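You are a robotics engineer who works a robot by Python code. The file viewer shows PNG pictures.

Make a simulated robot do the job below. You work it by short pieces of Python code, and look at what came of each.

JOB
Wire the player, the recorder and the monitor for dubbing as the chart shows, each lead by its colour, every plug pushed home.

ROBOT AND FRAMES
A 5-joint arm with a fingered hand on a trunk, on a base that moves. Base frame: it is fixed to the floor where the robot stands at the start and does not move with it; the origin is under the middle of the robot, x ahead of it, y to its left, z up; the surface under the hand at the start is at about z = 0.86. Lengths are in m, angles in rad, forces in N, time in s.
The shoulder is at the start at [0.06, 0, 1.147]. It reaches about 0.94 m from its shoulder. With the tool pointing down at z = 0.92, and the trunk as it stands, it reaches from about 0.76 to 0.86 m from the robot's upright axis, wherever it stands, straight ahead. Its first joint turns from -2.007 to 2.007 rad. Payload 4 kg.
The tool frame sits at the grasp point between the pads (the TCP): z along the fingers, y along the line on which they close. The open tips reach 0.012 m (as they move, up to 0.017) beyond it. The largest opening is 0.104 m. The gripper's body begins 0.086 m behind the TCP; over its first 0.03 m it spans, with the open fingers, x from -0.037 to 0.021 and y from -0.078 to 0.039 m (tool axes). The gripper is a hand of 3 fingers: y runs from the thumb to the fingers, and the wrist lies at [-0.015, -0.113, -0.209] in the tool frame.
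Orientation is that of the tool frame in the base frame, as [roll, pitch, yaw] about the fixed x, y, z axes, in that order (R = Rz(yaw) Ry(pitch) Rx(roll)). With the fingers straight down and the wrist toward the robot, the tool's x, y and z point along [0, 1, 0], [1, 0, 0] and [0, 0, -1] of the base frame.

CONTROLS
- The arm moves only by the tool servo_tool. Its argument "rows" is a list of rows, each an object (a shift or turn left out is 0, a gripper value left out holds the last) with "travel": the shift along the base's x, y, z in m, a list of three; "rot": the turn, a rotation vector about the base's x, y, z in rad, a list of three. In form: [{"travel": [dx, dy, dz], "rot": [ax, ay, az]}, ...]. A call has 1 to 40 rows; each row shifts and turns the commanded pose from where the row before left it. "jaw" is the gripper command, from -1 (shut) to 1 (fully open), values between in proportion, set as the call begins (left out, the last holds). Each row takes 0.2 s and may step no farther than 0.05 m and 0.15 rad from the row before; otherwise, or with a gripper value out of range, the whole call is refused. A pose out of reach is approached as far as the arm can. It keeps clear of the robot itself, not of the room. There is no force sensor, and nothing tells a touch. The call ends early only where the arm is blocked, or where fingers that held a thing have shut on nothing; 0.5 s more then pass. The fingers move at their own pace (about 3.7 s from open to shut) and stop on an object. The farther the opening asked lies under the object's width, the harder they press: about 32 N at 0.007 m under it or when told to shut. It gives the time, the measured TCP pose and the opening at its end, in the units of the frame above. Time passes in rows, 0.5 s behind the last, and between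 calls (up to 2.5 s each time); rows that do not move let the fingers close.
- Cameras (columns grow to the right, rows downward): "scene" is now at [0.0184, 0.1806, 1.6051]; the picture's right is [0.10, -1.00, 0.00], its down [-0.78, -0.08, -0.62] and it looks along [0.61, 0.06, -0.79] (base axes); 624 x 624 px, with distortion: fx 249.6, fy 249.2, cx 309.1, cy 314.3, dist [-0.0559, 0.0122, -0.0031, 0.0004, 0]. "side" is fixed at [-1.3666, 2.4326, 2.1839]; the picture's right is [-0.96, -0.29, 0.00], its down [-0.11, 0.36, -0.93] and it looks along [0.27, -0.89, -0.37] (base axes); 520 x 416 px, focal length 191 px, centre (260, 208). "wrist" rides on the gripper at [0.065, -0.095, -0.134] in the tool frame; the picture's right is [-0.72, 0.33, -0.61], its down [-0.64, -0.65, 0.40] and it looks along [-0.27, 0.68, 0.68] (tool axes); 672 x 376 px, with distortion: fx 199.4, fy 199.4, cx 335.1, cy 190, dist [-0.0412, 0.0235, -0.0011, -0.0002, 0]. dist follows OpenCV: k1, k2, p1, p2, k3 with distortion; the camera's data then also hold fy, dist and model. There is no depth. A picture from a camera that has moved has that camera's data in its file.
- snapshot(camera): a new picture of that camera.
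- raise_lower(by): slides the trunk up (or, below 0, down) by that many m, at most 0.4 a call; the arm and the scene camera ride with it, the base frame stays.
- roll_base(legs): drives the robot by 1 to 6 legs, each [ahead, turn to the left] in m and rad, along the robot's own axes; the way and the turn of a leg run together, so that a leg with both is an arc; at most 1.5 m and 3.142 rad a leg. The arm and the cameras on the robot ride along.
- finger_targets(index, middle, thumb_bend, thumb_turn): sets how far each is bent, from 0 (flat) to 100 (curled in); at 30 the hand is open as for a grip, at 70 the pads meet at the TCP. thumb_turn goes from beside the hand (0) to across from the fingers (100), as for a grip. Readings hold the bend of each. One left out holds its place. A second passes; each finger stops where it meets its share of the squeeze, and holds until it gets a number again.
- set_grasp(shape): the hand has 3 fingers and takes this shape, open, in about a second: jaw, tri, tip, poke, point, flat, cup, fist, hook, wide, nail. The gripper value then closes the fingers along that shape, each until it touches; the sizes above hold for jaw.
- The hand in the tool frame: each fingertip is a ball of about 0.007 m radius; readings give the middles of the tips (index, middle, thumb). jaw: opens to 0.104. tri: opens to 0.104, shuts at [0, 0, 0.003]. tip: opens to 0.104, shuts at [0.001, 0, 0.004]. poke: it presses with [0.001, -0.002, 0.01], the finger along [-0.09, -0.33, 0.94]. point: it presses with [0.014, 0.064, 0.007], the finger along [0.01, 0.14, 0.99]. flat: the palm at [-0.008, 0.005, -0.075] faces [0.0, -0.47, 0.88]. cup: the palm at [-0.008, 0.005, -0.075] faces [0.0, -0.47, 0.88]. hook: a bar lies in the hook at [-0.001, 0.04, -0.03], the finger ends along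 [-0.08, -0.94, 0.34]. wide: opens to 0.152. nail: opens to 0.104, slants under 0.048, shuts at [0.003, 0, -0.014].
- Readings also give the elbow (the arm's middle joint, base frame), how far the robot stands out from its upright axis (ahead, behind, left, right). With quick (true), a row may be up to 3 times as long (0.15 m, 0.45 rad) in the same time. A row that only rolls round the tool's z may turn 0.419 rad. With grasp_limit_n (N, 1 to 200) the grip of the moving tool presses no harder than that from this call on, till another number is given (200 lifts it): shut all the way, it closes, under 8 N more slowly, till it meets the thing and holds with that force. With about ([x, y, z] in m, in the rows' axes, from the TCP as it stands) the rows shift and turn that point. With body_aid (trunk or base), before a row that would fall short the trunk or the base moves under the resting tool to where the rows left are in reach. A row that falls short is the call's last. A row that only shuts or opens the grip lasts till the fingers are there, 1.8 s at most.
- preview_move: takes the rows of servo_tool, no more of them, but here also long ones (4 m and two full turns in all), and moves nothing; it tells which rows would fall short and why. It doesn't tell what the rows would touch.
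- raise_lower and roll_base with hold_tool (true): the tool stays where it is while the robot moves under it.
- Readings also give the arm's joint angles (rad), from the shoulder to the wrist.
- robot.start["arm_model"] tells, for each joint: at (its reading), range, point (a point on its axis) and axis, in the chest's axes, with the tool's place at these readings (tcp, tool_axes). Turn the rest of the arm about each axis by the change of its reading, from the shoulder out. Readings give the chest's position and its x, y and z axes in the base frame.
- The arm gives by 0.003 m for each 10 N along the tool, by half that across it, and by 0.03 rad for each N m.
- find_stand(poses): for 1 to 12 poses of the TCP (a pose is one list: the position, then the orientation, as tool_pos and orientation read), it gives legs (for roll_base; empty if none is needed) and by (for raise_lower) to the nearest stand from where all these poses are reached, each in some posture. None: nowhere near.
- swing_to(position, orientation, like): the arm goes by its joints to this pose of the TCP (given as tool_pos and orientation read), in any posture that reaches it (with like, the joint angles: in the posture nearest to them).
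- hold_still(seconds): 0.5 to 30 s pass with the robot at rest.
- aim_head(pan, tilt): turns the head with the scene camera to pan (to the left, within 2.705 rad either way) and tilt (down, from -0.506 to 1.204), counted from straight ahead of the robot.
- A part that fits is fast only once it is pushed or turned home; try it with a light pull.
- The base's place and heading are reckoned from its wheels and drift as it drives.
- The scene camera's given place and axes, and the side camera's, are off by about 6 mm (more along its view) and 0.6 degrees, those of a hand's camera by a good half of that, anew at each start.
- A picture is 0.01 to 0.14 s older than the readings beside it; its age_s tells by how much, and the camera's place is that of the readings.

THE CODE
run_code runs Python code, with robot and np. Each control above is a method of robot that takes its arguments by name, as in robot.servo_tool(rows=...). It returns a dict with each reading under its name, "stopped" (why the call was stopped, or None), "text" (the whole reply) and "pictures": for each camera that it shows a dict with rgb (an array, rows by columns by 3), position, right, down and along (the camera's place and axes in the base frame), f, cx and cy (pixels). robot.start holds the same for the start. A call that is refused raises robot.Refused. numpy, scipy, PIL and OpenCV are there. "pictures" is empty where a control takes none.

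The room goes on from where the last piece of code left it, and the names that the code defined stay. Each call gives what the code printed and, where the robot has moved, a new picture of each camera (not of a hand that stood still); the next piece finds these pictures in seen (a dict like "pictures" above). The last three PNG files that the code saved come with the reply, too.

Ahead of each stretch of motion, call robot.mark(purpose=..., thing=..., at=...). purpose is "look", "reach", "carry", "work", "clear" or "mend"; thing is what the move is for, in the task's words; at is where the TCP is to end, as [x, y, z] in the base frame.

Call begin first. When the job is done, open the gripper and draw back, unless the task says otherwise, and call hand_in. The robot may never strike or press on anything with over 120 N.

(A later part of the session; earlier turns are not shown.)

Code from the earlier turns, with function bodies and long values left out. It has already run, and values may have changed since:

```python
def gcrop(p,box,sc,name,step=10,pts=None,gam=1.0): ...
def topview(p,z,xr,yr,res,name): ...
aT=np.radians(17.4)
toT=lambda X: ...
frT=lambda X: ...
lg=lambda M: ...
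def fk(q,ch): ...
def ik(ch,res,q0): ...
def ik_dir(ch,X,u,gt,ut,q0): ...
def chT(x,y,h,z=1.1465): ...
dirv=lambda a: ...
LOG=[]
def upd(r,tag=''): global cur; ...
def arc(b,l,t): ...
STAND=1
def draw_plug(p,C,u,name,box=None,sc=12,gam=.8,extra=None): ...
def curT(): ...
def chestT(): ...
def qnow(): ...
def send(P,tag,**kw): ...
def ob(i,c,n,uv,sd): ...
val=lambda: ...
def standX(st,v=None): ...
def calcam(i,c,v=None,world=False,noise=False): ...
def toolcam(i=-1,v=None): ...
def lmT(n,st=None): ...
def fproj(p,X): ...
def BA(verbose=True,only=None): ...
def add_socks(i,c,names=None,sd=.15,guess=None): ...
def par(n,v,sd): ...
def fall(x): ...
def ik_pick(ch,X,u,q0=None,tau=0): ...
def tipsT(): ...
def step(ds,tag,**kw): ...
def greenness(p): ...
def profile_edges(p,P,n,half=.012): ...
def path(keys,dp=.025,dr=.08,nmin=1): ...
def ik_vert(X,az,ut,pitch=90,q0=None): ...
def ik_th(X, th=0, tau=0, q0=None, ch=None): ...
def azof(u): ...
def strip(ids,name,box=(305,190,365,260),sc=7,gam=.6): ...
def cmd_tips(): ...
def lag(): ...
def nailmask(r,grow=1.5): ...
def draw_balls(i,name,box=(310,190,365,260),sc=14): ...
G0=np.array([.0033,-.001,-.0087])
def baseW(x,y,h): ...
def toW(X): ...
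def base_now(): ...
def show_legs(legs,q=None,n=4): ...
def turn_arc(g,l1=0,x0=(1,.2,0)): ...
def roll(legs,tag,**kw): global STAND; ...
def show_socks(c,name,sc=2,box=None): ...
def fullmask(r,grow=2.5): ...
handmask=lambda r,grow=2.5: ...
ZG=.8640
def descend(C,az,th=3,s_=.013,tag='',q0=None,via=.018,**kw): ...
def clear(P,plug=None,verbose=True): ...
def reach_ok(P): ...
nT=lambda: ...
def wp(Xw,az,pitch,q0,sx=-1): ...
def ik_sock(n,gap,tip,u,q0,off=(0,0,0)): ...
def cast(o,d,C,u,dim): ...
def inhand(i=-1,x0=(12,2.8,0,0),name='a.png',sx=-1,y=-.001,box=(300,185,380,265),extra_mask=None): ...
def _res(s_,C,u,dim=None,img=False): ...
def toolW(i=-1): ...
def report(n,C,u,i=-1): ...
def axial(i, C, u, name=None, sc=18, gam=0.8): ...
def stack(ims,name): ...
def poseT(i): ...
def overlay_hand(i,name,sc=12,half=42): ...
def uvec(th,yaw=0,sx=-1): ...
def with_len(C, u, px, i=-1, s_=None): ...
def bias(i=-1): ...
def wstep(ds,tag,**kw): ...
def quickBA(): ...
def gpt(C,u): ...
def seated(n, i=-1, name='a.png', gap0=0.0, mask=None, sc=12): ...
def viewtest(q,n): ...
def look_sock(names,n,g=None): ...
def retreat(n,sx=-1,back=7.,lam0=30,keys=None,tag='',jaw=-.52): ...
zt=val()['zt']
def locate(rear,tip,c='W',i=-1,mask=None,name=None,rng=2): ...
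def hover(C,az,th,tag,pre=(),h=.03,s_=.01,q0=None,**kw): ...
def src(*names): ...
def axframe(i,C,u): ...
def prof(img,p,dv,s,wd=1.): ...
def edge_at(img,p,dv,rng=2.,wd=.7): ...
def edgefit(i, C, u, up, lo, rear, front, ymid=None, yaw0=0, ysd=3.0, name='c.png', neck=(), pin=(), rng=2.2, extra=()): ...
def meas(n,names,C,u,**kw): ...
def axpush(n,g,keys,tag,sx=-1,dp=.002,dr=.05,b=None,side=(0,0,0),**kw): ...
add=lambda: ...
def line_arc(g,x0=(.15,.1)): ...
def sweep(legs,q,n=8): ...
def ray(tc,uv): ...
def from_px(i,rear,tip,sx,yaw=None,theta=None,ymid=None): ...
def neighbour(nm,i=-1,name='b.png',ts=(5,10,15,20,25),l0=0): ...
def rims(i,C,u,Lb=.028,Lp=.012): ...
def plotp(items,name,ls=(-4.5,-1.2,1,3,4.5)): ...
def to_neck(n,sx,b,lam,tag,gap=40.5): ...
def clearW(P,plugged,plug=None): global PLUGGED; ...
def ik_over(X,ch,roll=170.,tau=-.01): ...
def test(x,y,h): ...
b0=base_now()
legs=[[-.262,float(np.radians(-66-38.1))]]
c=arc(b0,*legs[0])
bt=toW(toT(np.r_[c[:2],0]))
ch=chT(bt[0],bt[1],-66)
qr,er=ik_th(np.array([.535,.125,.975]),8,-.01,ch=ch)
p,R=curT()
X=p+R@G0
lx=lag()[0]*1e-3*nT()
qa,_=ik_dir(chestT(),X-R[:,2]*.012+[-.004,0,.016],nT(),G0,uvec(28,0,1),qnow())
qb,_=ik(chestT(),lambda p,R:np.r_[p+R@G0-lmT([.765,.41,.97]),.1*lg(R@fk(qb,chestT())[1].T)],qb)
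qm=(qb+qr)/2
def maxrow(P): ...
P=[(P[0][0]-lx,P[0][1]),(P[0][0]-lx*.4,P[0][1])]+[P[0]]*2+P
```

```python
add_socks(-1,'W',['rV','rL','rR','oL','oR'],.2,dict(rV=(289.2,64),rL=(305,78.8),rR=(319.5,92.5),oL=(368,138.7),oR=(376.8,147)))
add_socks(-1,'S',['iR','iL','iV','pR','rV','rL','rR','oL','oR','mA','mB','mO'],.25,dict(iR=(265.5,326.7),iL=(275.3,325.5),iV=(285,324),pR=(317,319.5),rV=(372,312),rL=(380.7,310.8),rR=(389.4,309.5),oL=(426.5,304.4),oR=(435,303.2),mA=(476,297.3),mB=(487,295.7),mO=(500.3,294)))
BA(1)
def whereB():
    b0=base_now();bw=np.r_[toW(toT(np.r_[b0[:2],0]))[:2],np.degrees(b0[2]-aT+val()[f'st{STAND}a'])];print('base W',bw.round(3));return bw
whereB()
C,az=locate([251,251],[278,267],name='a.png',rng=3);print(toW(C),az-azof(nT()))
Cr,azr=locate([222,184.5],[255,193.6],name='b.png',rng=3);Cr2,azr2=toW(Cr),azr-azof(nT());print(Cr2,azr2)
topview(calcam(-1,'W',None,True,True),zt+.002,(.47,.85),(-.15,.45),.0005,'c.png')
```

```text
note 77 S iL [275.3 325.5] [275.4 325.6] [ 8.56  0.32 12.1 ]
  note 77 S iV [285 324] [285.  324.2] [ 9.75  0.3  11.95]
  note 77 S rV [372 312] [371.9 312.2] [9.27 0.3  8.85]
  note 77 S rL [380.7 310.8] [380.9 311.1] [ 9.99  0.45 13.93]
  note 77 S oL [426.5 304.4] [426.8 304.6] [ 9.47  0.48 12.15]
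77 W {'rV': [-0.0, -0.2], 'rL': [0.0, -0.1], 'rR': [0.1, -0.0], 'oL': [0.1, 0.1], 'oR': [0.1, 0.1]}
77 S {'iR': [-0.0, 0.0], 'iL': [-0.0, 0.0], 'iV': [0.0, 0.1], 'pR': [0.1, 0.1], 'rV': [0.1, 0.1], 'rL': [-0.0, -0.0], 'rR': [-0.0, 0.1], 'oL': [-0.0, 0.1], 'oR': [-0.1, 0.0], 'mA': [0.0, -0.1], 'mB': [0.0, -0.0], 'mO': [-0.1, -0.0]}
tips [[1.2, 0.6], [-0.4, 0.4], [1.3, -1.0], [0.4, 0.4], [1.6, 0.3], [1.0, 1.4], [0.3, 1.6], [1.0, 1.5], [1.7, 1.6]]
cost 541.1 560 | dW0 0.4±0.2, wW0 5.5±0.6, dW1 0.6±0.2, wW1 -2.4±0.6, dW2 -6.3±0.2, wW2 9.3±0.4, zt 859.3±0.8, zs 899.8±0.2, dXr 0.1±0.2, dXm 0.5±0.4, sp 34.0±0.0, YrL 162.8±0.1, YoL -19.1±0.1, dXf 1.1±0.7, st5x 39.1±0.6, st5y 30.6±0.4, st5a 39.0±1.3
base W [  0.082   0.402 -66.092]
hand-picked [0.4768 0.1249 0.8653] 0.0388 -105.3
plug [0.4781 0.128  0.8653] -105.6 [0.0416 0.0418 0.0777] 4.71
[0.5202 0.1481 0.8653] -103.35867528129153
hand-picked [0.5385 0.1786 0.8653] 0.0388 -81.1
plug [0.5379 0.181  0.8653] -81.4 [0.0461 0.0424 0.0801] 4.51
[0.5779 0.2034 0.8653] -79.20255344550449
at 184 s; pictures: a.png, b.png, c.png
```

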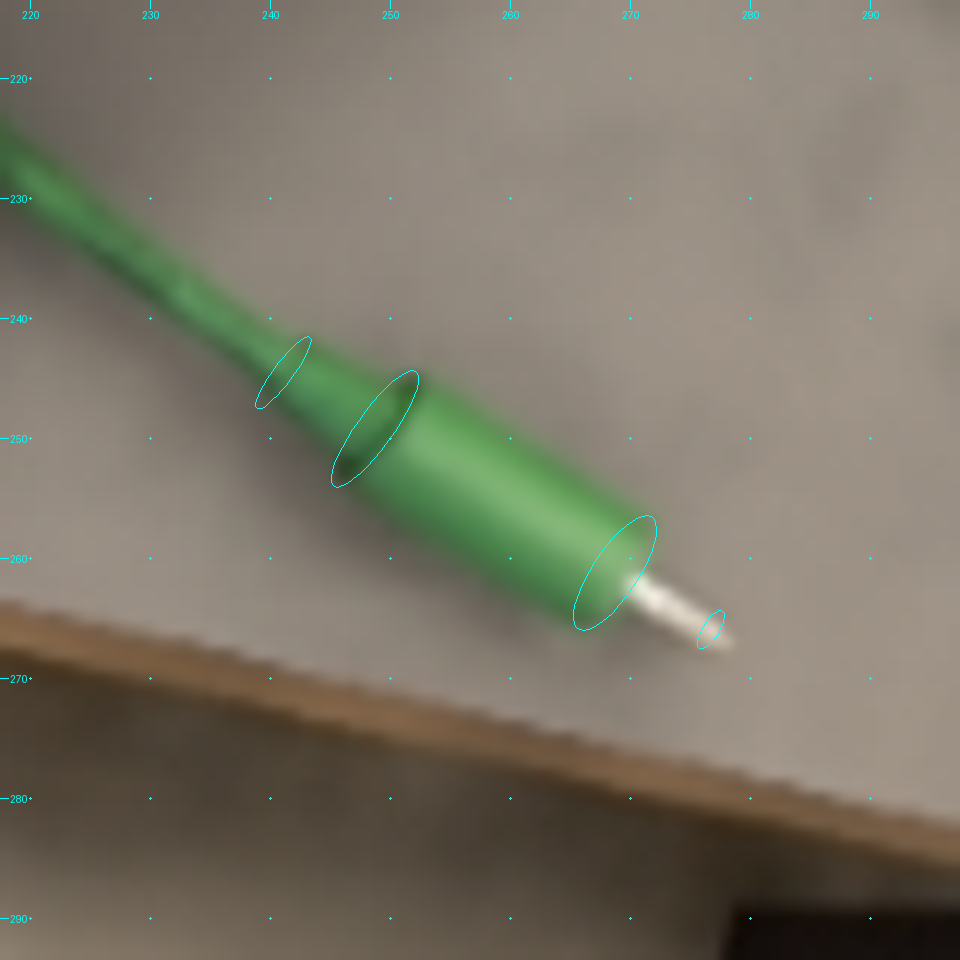

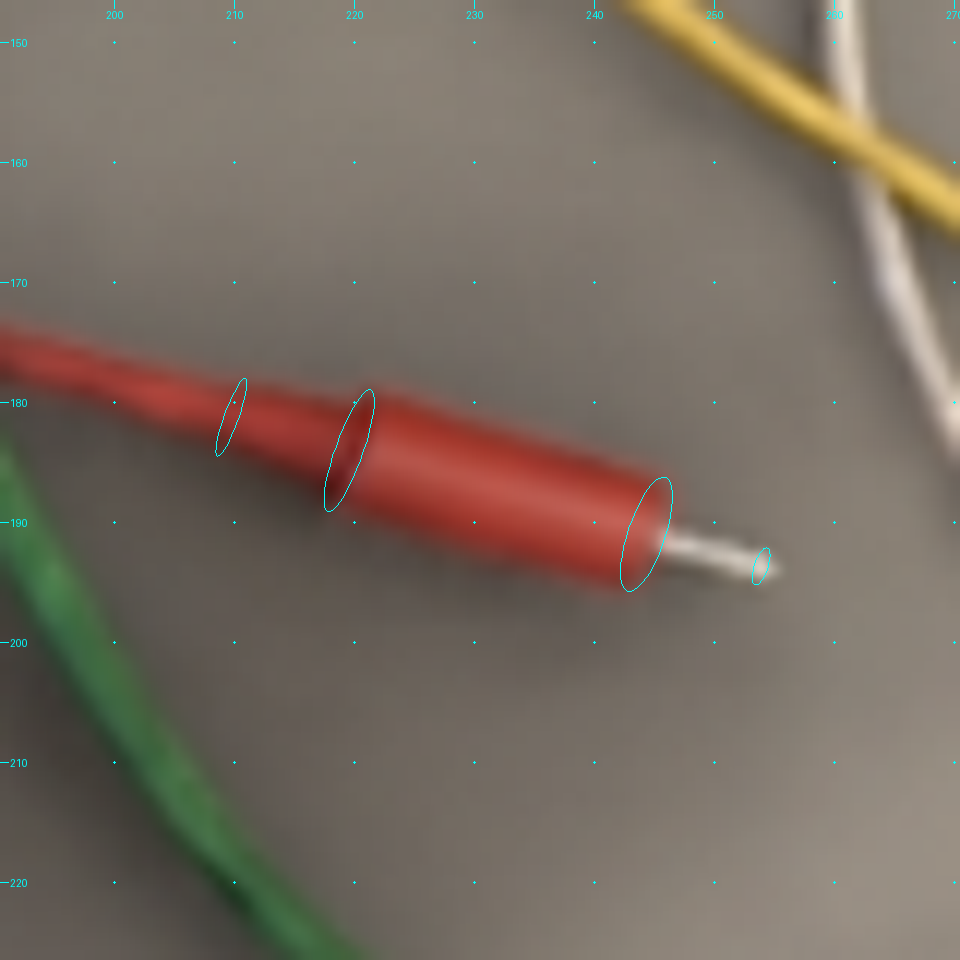

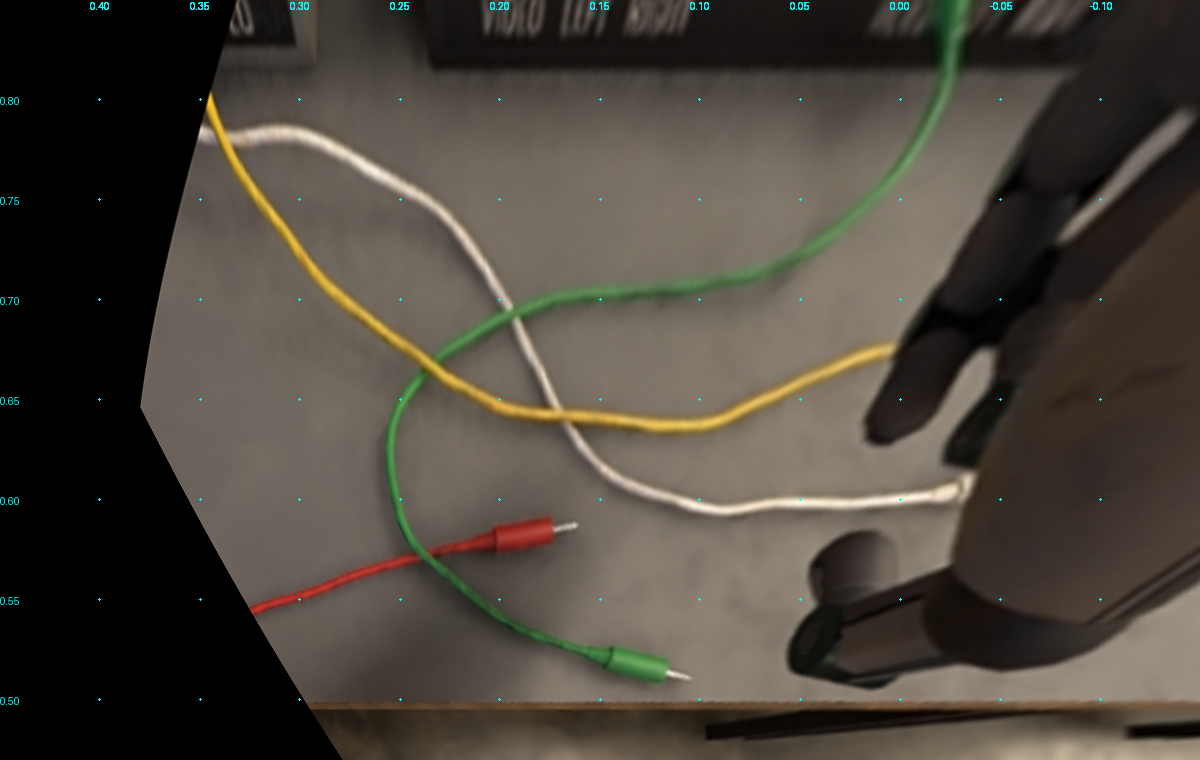

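```python
hover(C,az,9,'g2 hover',h=.022,s_=.009,q0=qnow(),jaw=-.6)
w=calcam(-1,'W');draw_plug(w,C,dirv(az),'a.png');print(lag())
```

```text
[-38.1171  31.8052 131.8901 -22.1862 -14.547 ] nail line -108.7 plug -105.6
clear {'table': (24, 4, 0)}
g2 hover t 185.6 stop None tcp [0.4209, 0.2508, 0.8772] w 0.0205 tips [[0.0017, 0.0172, -0.0138], [-0.0092, -0.003, -0.0475], [0.0015, -0.0181, -0.0155]] bend [72.0, 93.0, 50.0, 100.0] q [-38.3  31.9 131.7 -22.3 -14.1] base [-0.0753, 0.3959, -0.889] chz 1.1469
  n 4 T [0.4753 0.1143 0.8786] err mm [ 0.07 -0.29  0.67] deg [ 0.2  -0.29 -0.07]
[-1.35 -1.24  0.33]
at 186 s; pictures: scene, wrist, side, a.png
```

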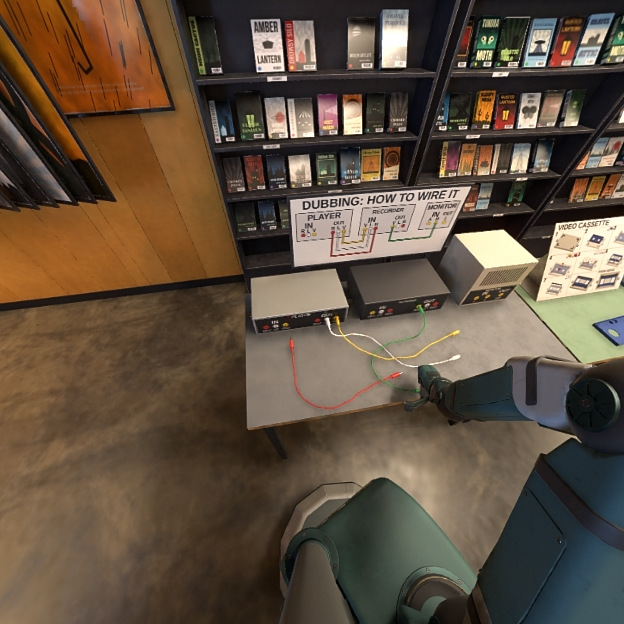

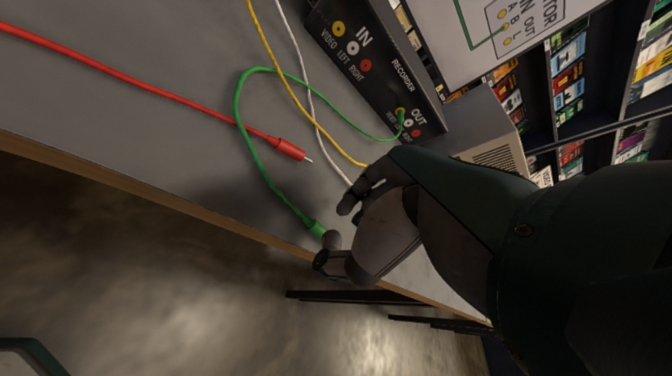

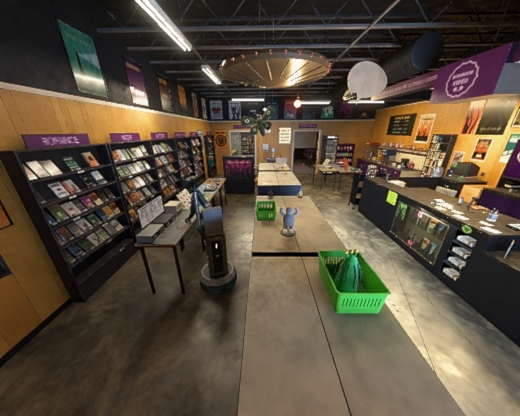

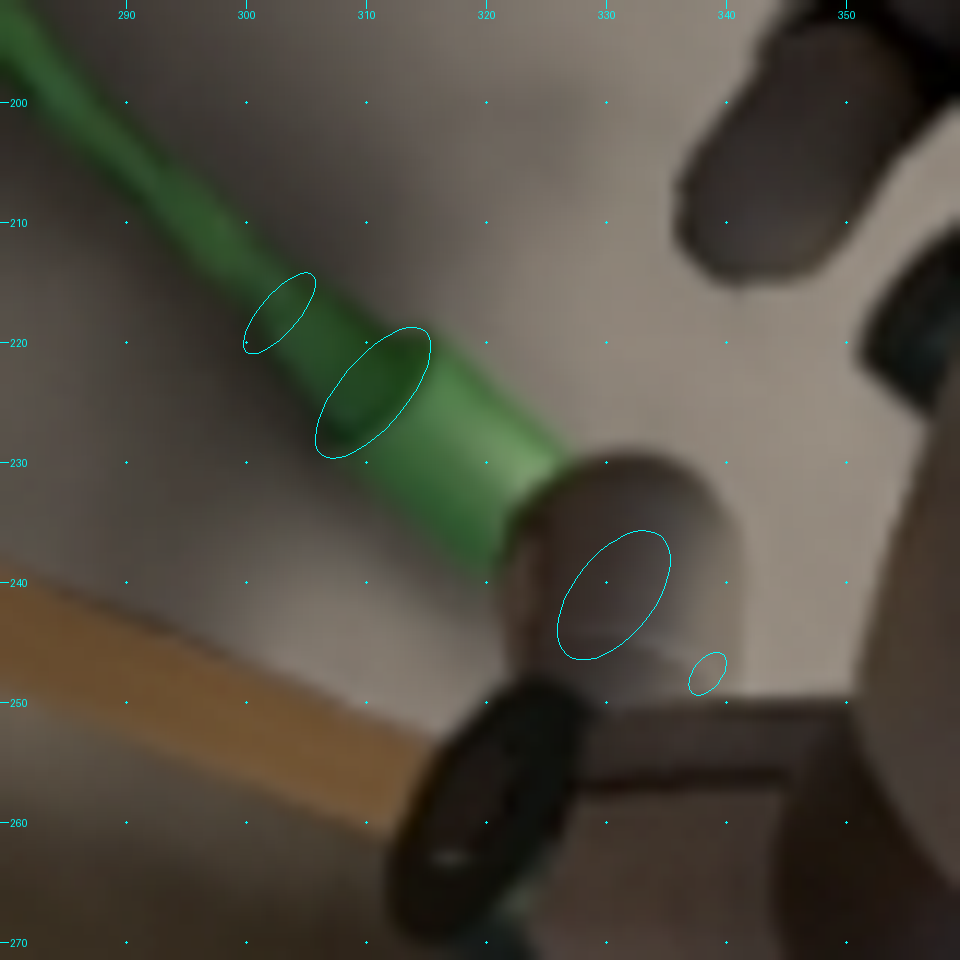

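```python
add_socks(-1,'W',['rV','rL','rR','oL','oR'],.2)
def pick(C,az,th,s_,tag,nz=4,q=None):
    X=C+dirv(az)*s_;X[2]=ZG
    if q is None:descend(C,az,th=th,s_=s_,tag=tag+' down',via=.012)
    else:P=path(q,dp=.011,dr=.06);assert reach_ok(P);send(P,tag+' down')
    p,R=curT();e=(X-(p+R@G0))*1e3;print('off',e.round(1))
    assert np.linalg.norm(e[:2])<4
    step([[e[0]*.6,e[1]*.6,np.clip(-1.3+e[2]*.3,-2,-.8)]]+[[0,0,0]]*nz,tag+' shut',jaw=-1,grasp_limit_n=5);print(lag())
pick(C+[.0005,0,0],az,9,.009,'g2')
Ch,uh=inhand(x0=(9,0,9,0))
```

```text
note 78 W oL [407.8 123. ] [407.9 122.5] [ 9.63  0.56 10.22]
[-38.144   35.7739 130.9709 -25.2414 -14.5533] nail line -108.69508420945954 plug -105.59211158717781
g2 down t 186.7 stop None tcp [0.4215, 0.2526, 0.8549] w 0.0205 tips [[0.0017, 0.0172, -0.0138], [-0.0092, -0.003, -0.0475], [0.0015, -0.0181, -0.0155]] bend [72.0, 93.0, 50.0, 100.0] q [-38.4  35.9 130.4 -24.4 -14.5] base [-0.0753, 0.3959, -0.889] chz 1.1469
  n 3 T [0.476  0.1144 0.8564] err mm [ 0.28 -0.14  0.43] deg [0.15 0.28 0.33]
[[0.4935 0.1127 0.8698]
 [0.46   0.1238 0.8714]] lag [-0.71 -1.02  0.68]
off [-0.3  0.2 -0.4]
g2 shut t 188.2 stop None tcp [0.4215, 0.2535, 0.854] w 0.0075 tips [[0.0035, 0.0108, -0.0142], [-0.009, -0.0031, -0.0527], [0.0031, -0.0131, -0.0156]] bend [75.0, 97.0, 50.0, 100.0] q [-38.4  36.  130.5 -24.6 -14.5] base [-0.0753, 0.3959, -0.889] chz 1.1469
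  T [0.4768 0.1147 0.8555] moved mm [ 0.82  0.28 -0.81] deg [ 0.17 -0.1   0.07]
[ 0.58 -0.28  1.36]
inhand [-0.79 -2.06  6.4   1.01] yaw0 1.0 rms 5.6 C [ 0.0027 -0.001  -0.0137] u [-0.9936  0.0176  0.1114] tip [-0.037  -0.0003 -0.0092]
at 188 s; pictures: scene, wrist, side, a.png
```

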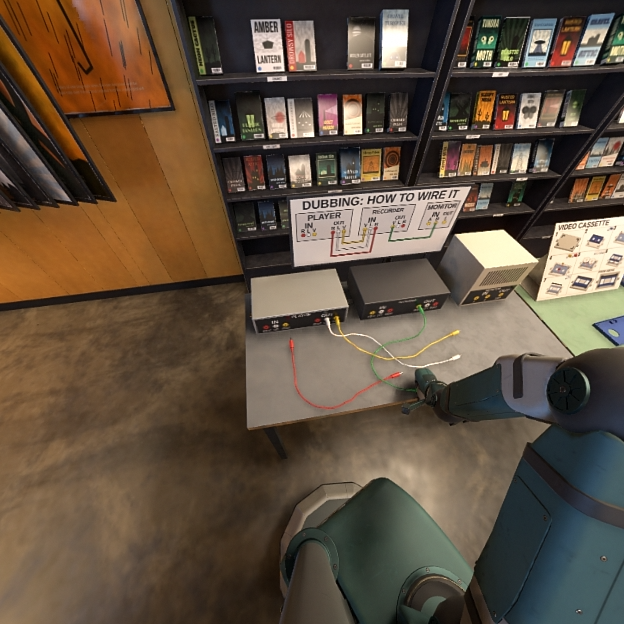

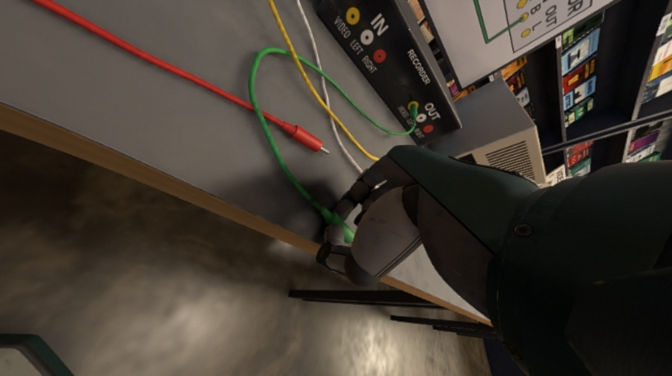

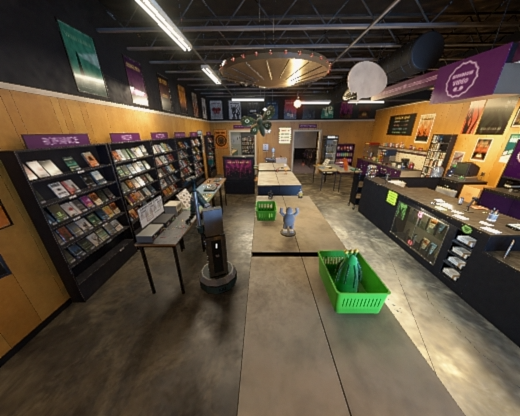

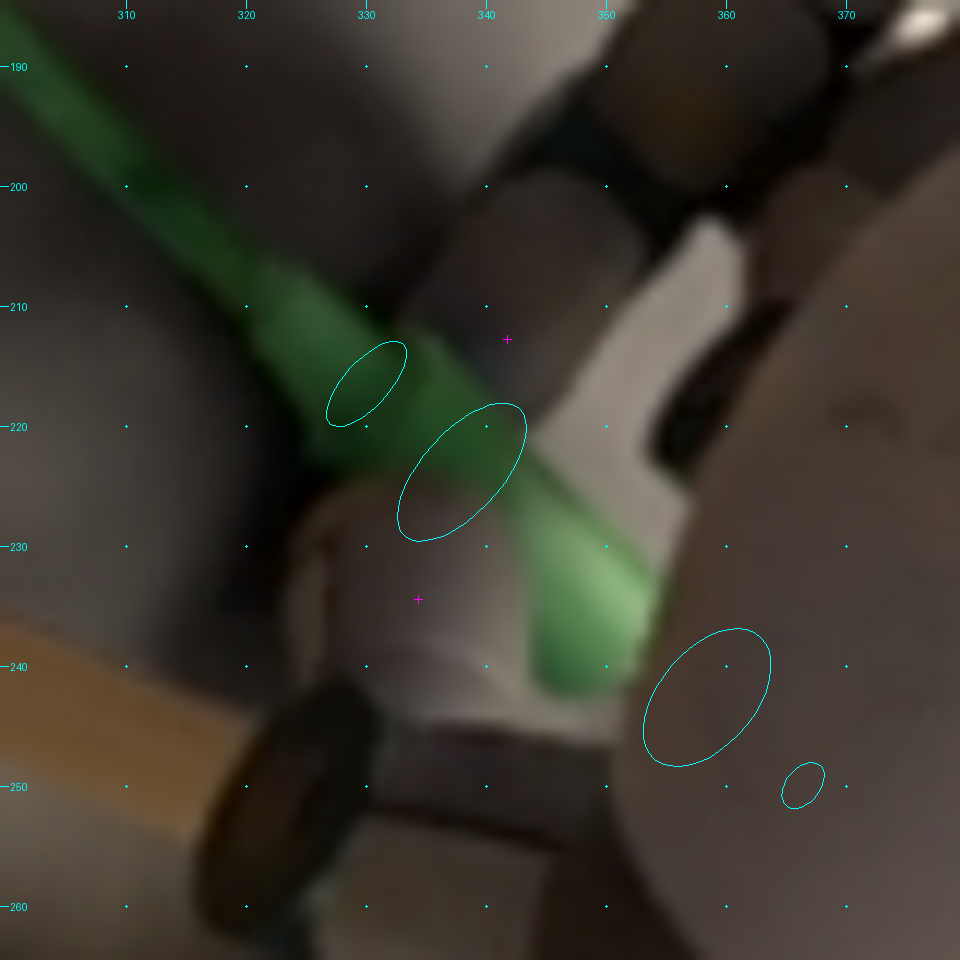

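```python
p,R=curT();X=p+R@G0;q0=qnow();pit=np.degrees(q0[1:4].sum())-90
q1=wp(toW(X)+[0,0,.018],azof(-R[:,0])-azof(nT()),pit,q0)
q2=wp([.530,.146,.925],-92,55,q1);q3=wp([.557,.135,.965],-70,62,q2)
for q in(q1,q2,q3):
    p_,R_=fk(q,chestT());print(np.degrees(q).round(1),'plug pitch',np.degrees(np.arcsin((R_@uvec(9))[2])).round(1),toW(p_+R_@G0))
P=path([q1,q2,q3],dp=.014,dr=.10);assert reach_ok(P);print(len(P),maxrow(P))
robot.mark(purpose='carry',thing='green lead, second plug, to monitor IN B',at=frT(lmT('mB')-nT()*.04).tolist())
send(P,'g2 lift',jaw=-1,grasp_limit_n=7)
strip([-2,-1],'a.png');gcrop(calcam(-1,'S'),(280,290,500,420),6,'b.png',20)
legs=[[.385,0]];show_legs(legs);sweep(legs,qnow())
```

```text
[-38.3  32.6 131.3 -22.1 -14.9] plug pitch 0.2 [0.5197 0.1395 0.8816]
[-40.5  25.8 128.8  -9.5 -28. ] plug pitch 6.7 [0.53  0.146 0.925]
[-42.1  24.5 117.8   9.7 -47.5] plug pitch 11.6 [0.557 0.135 0.965]
11 (np.float64(0.016526077560726958), np.float64(0.11960953981209507))
g2 lift t 190.6 stop None tcp [0.4571, 0.2567, 0.9578] w 0.0063 tips [[0.005, 0.0088, -0.0133], [-0.0094, -0.0012, -0.0583], [0.0031, -0.0131, -0.0156]] bend [75.0, 100.0, 50.0, 100.0] q [-42.2  24.5 118.1   9.3 -47.4] base [-0.0753, 0.3959, -0.889] chz 1.1469
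  n 10 T [0.5131 0.108  0.9587] err mm [-1.49  0.73  0.61] deg [ 0.05 -0.2   0.16]
base [0.121 0.314] -66 leg 0.813 0.484 tcp [0.596 0.042 0.957] wrist [0.53  0.089 1.181]
base [0.16  0.226] -66 leg 0.717 0.515 tcp [ 0.635 -0.046  0.957] wrist [0.569 0.001 1.181]
base [0.199 0.138] -66 leg 0.622 0.56 tcp [ 0.674 -0.134  0.957] wrist [ 0.608 -0.087  1.181]
base [0.238 0.05 ] -66 leg 0.526 0.618 tcp [ 0.713 -0.222  0.957] wrist [ 0.647 -0.175  1.181]
clear {'mon': (52, 7, 6)}
at 191 s; pictures: scene, wrist, side, a.png, b.png
```

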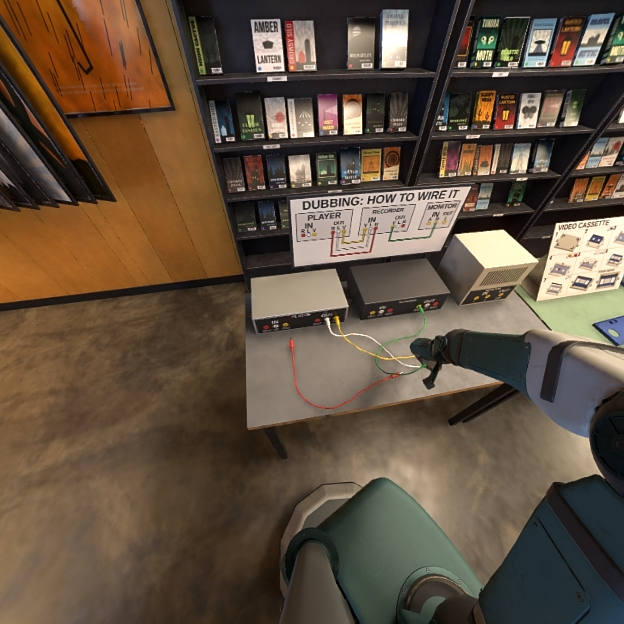

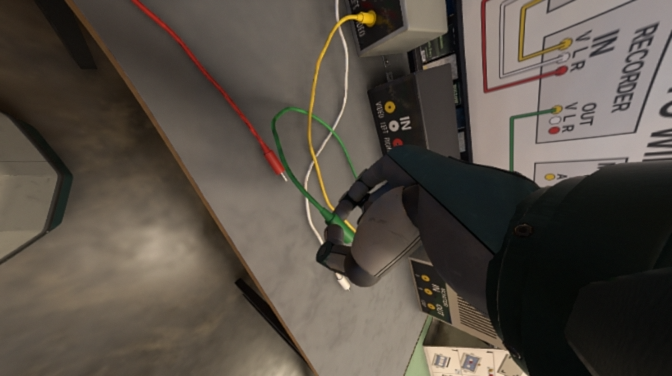

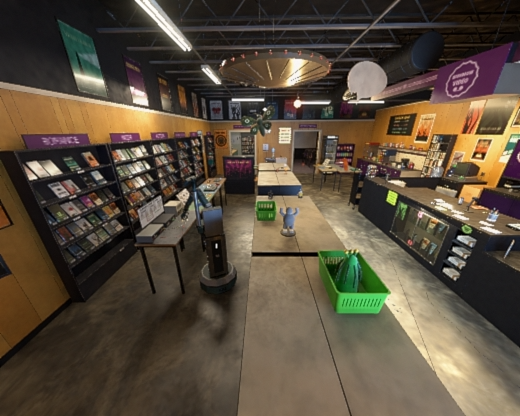

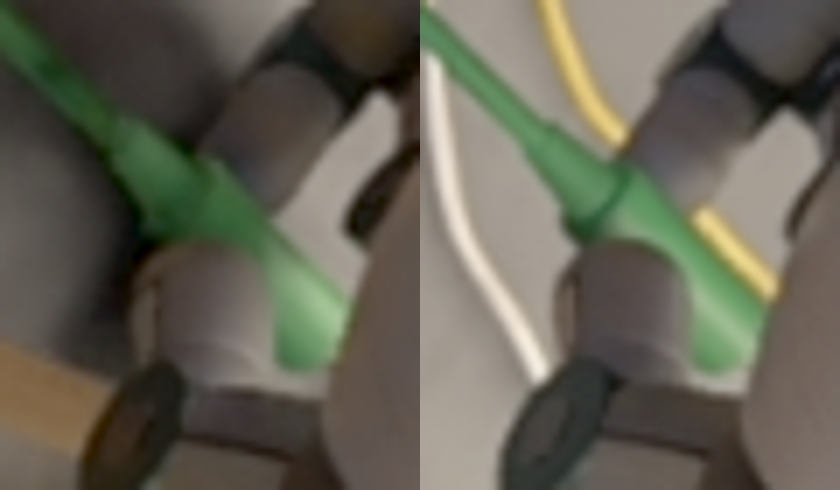

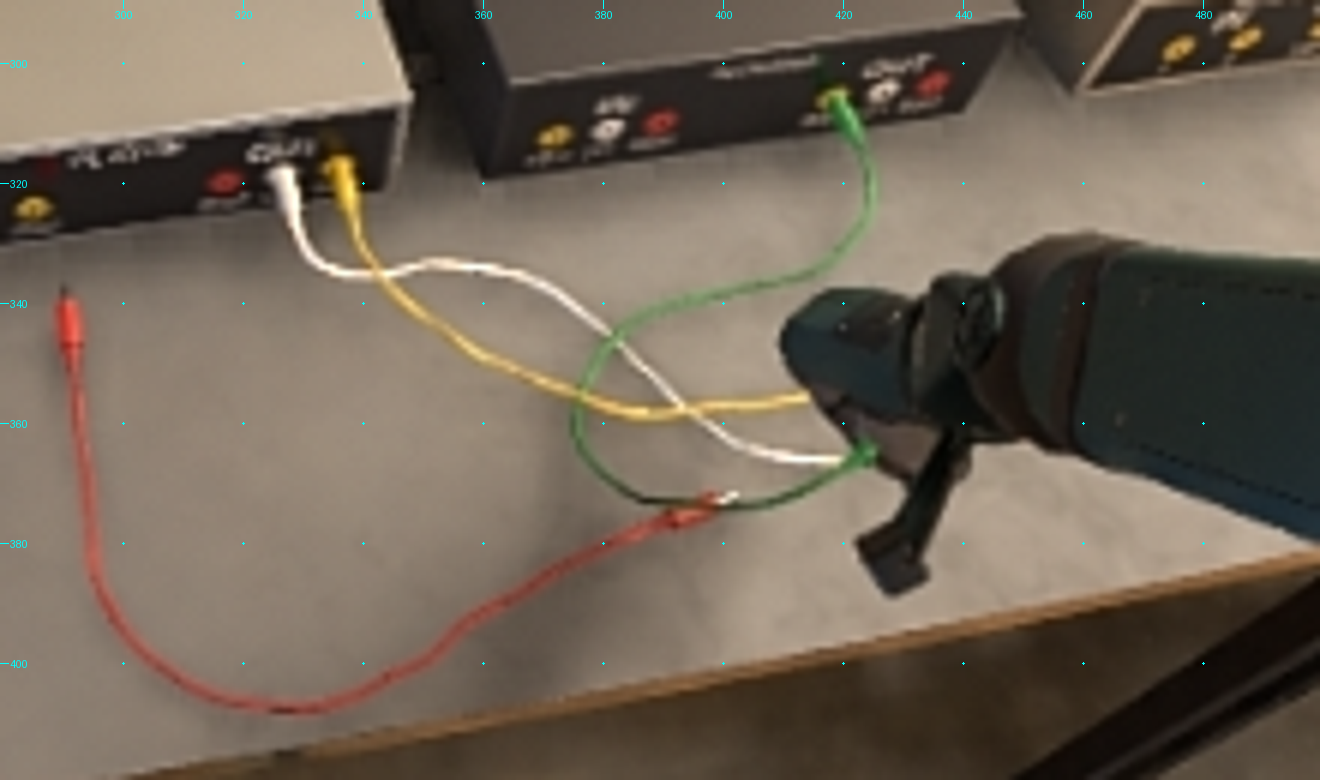

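```python
add_socks(-1,'W',['rV','rL','mA','mB','mO'],.25);BA(0)
roll([[.385,0]],'roll M3')
show_socks('W','a.png');show_socks('S','b.png');strip([-2,-1],'c.png')
```

```text
roll M3 t 193.1 stop None tcp [0.6999, -0.0375, 0.9568] w 0.0066 tips [[0.005, 0.0088, -0.0133], [-0.0094, -0.0012, -0.0583], [0.0031, -0.0131, -0.0156]] bend [75.0, 100.0, 50.0, 100.0] q [-42.2  24.5 118.1   9.2 -47.3] base [0.1695, 0.0971, -0.887] chz 1.1461
W {'oL': [294.6, 12.5], 'oR': [306.2, 48.0], 'mA': [351.4, 185.0], 'mB': [360.8, 214.2], 'mO': [370.7, 244.6]}
S {'pR': [214.8, 374.7], 'pL': [225.9, 373.1], 'pV': [237.0, 371.5], 'iR': [154.5, 383.0], 'iL': [165.8, 381.5], 'iV': [177.1, 379.9], 'rV': [280.7, 365.1], 'rL': [291.5, 363.5], 'rR': [302.2, 361.9], 'oV': [337.6, 356.5], 'oL': [347.9, 354.9], 'oR': [358.1, 353.3], 'mA': [409.0, 345.0], 'mB': [423.0, 342.8], 'mO': [439.3, 340.1]}
at 193 s; pictures: scene, wrist, side, a.png, b.png, c.png
```

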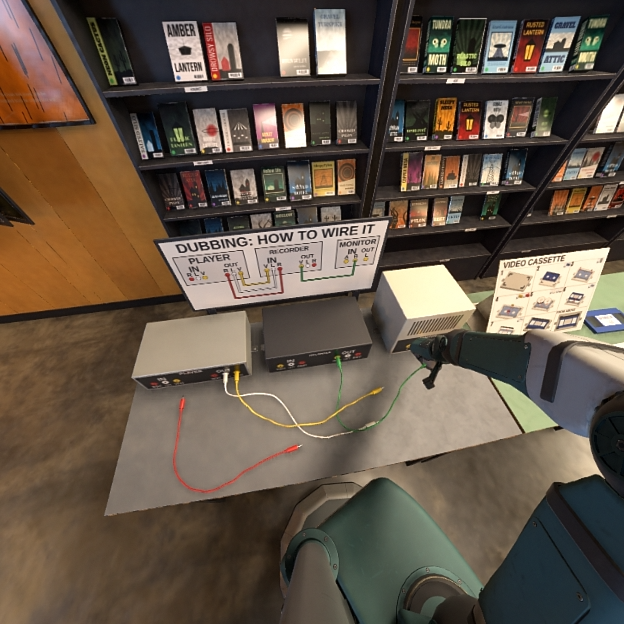

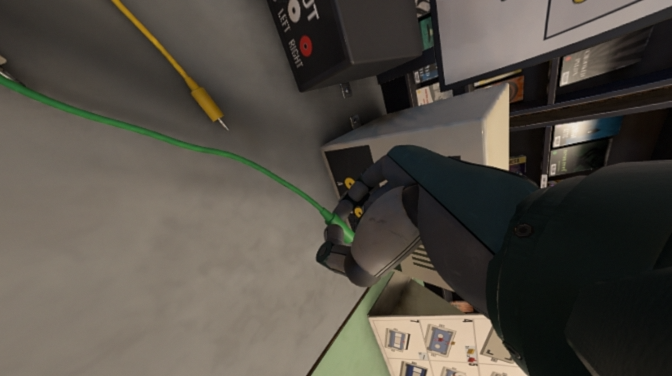

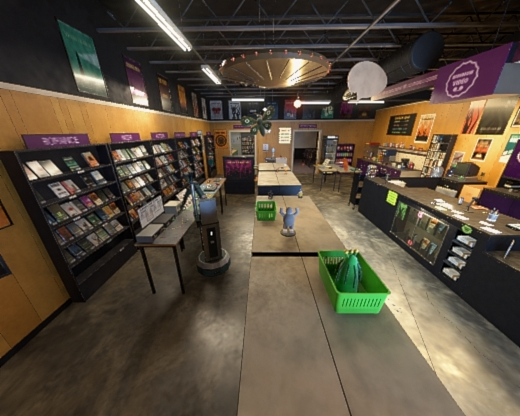

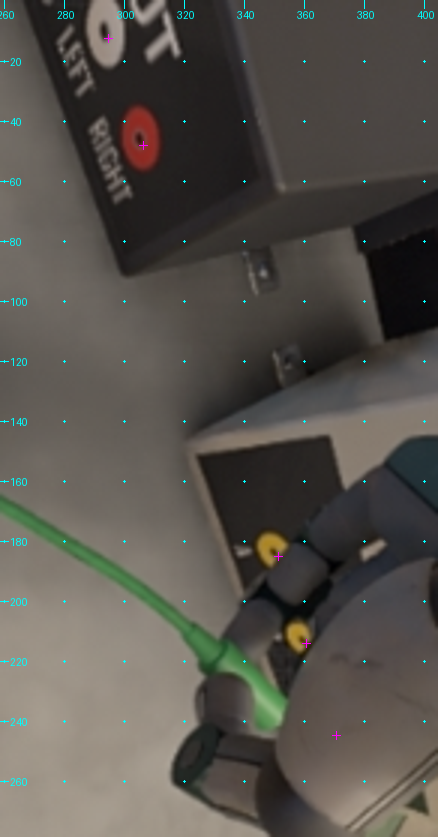

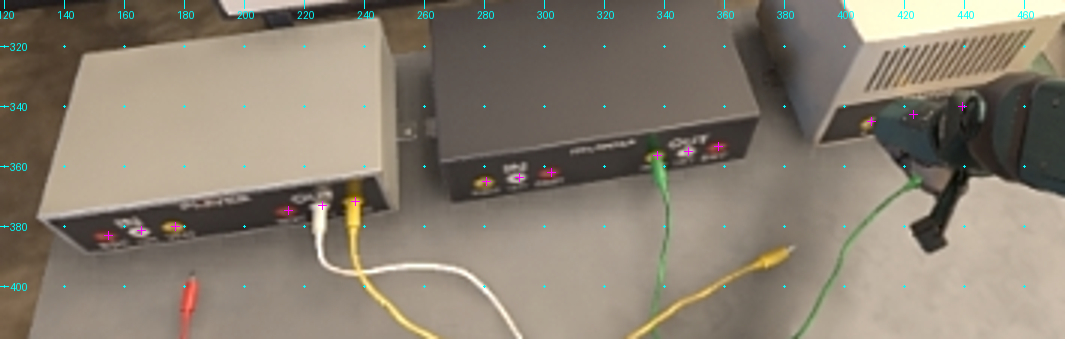

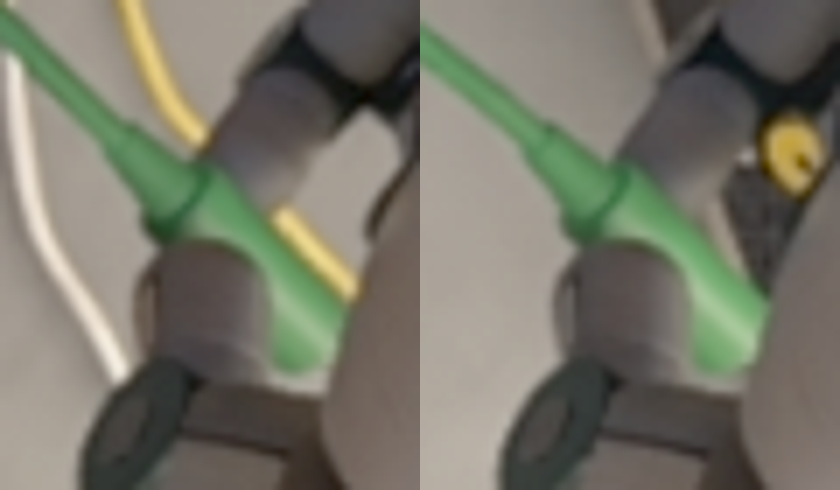

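```python
add_socks(-1,'W',['oR'],.2,dict(oR=(305.5,45.7)))
add_socks(-1,'S',['iR','iL','iV','pR','rV','rL','rR','oL','oR'],.3)
ob(len(LOG)-1,'W','mB',np.array([358.5,212.3]),.5);ob(len(LOG)-1,'W','mA',np.array([349.2,183.0]),.5)
BA(1);whereB()
topview(calcam(-1,'S',None,True,True),zt+.003,(.52,.82),(-.25,.25),.0004001,'a.png')
gcrop(calcam(-1,'W'),(0,20,140,140),7,'b.png',20,gam=.8)
gcrop(calcam(-1,'S'),(320,395,410,450),14,'c.png',10)
```

```text
note 82 S iL [165.8 381.5] [164.9 381.8] [ 9.37  0.45 10.74]
  note 82 S iV [177.1 379.9] [176.2 380.3] [9.74 0.67 8.45]
  note 82 S rV [280.7 365.1] [279.9 365.5] [9.6  0.5  9.45]
  note 82 S oL [347.9 354.9] [347.3 355.2] [9.33 0.48 8.8 ]
82 W {'oR': [-0.1, -0.1], 'mB': [1.5, 0.5], 'mA': [1.2, 0.5]}
82 S {'iR': [-0.0, -0.1], 'iL': [0.0, -0.0], 'iV': [-0.0, 0.0], 'pR': [0.1, 0.0], 'rV': [-0.0, -0.0], 'rL': [0.0, -0.1], 'rR': [0.1, -0.0], 'oL': [-0.1, 0.0], 'oR': [-0.1, -0.0]}
tips [[1.3, 0.6], [-0.3, 0.4], [1.3, -1.1], [0.4, 0.3], [1.6, 0.3], [1.0, 1.3], [0.3, 1.5], [1.0, 1.5], [1.7, 1.5]]
cost 569.1 604 | dW0 0.5±0.2, wW0 5.6±0.6, dW1 0.6±0.2, wW1 -2.8±0.5, dW2 -6.4±0.2, wW2 9.3±0.4, zt 859.3±0.8, zs 899.8±0.2, dXr 0.0±0.2, dXm 0.4±0.4, sp 34.0±0.0, YrL 162.8±0.1, YoL -19.1±0.1, dXf 1.1±0.7, st6x 38.9±0.6, st6y 27.7±0.4, st6a 39.6±1.5
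base W [  0.237   0.051 -66.091]
at 193 s; pictures: a.png, b.png, c.png
```

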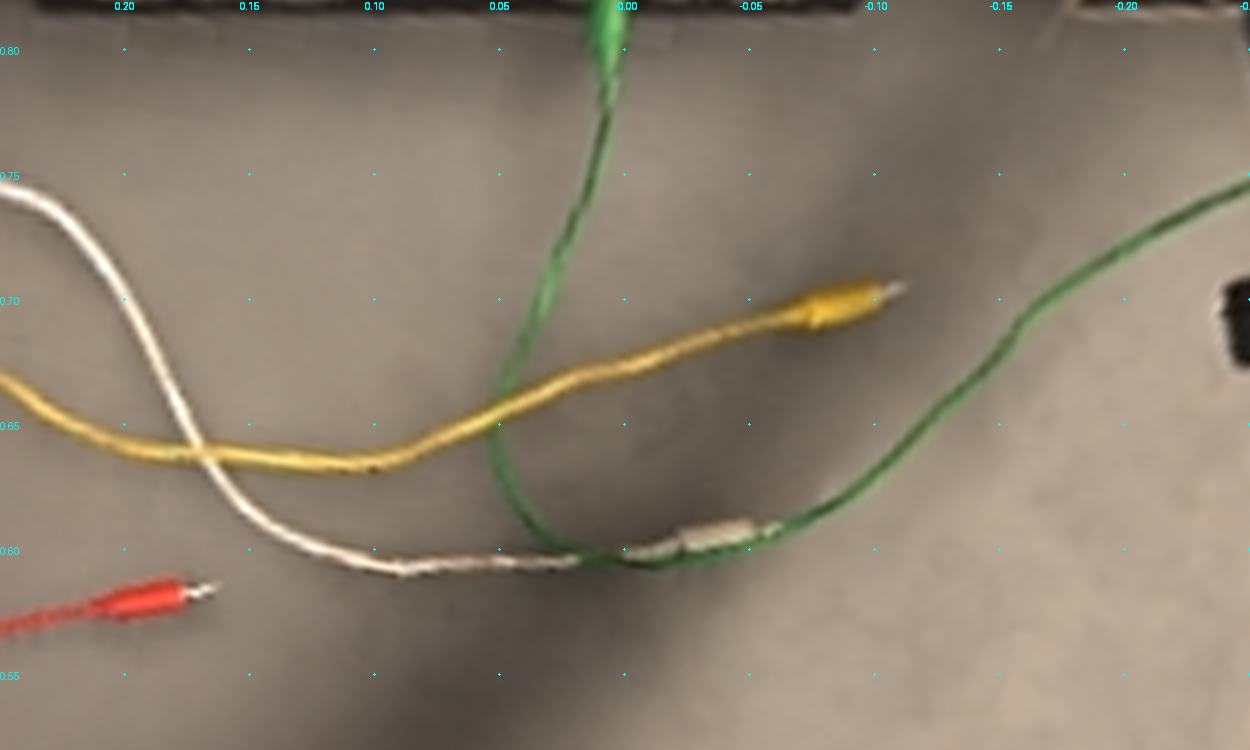

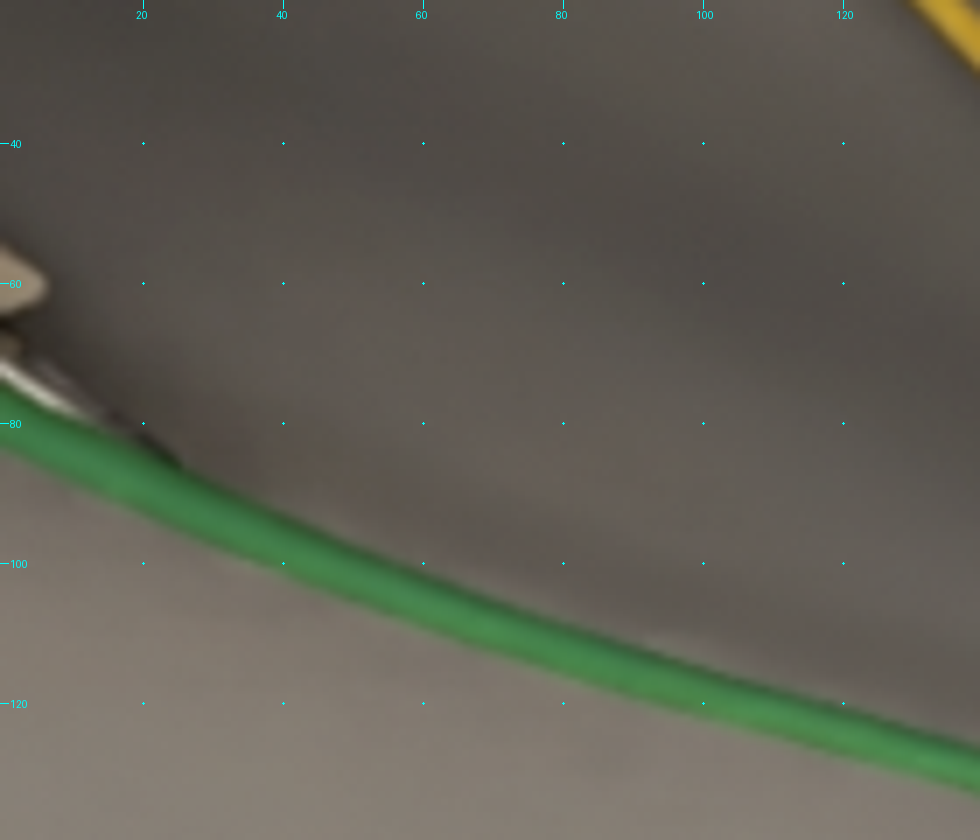

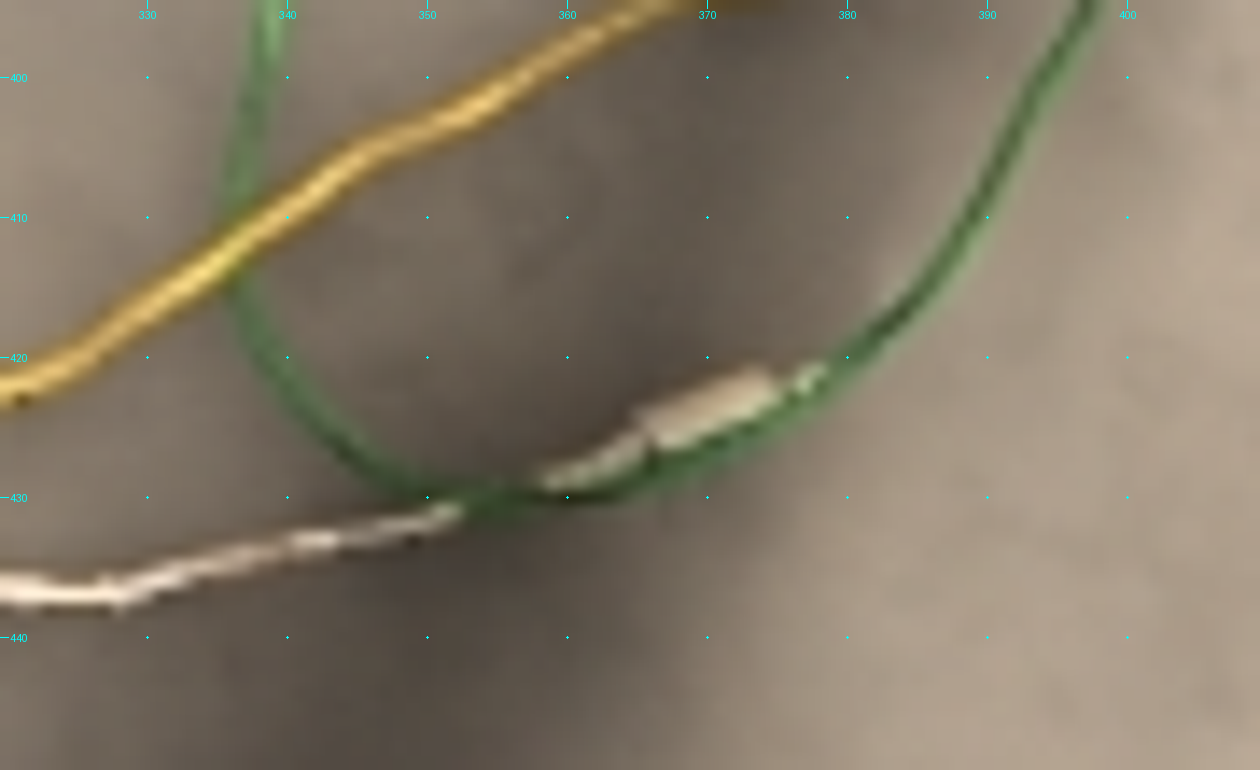

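```python
q1=wp([.718,-.185,1.03],-60,54,qnow());q2=wp([.725,-.195,1.085],-56,48,q1);q3=wp([.703,-.278,1.055],-56,50,q2)
for q in(q1,q2,q3):
    p_,R_=fk(q,chestT());print(np.degrees(q).round(1),'plug pitch',np.degrees(np.arcsin((R_@uvec(9))[2])).round(1),toW(p_+R_@G0))
P=path([q1,q2,q3],dp=.02,dr=.10);assert clear(P,-1)>.02 and reach_ok(P);print(len(P),maxrow(P))
send(P,'g2 arc')
topview(calcam(-1,'S',None,True,True),zt+.003,(.52,.82),(-.25,.25),.0004001,'a.png');strip([-2,-1],'c.png')
```

```text
[-46.2  13.4 123.7   6.9 -55.7] plug pitch 20.4 [ 0.718 -0.185  1.03 ]
[-45.8   7.1 123.7   7.2 -61.9] plug pitch 27.4 [ 0.725 -0.195  1.085]
[-36.7  13.3 120.9   5.8 -69. ] plug pitch 28.4 [ 0.703 -0.278  1.055]
clear {'mon': (52, 0, 6)}
15 (np.float64(0.023250971300712412), np.float64(0.06252652746443724))
g2 arc t 196.8 stop None tcp [0.7094, -0.1014, 1.0492] w 0.0067 tips [[0.005, 0.0088, -0.0133], [-0.0094, -0.0012, -0.0583], [0.0031, -0.0131, -0.0156]] bend [75.0, 100.0, 50.0, 100.0] q [-36.8  13.3 121.    5.9 -68.8] base [0.1694, 0.0972, -0.885] chz 1.1461
  n 14 T [ 0.6463 -0.3098  1.051 ] err mm [-0.18 -0.21  0.81] deg [0.27 0.01 0.11]
at 197 s; pictures: scene, wrist, side, a.png, c.png
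```

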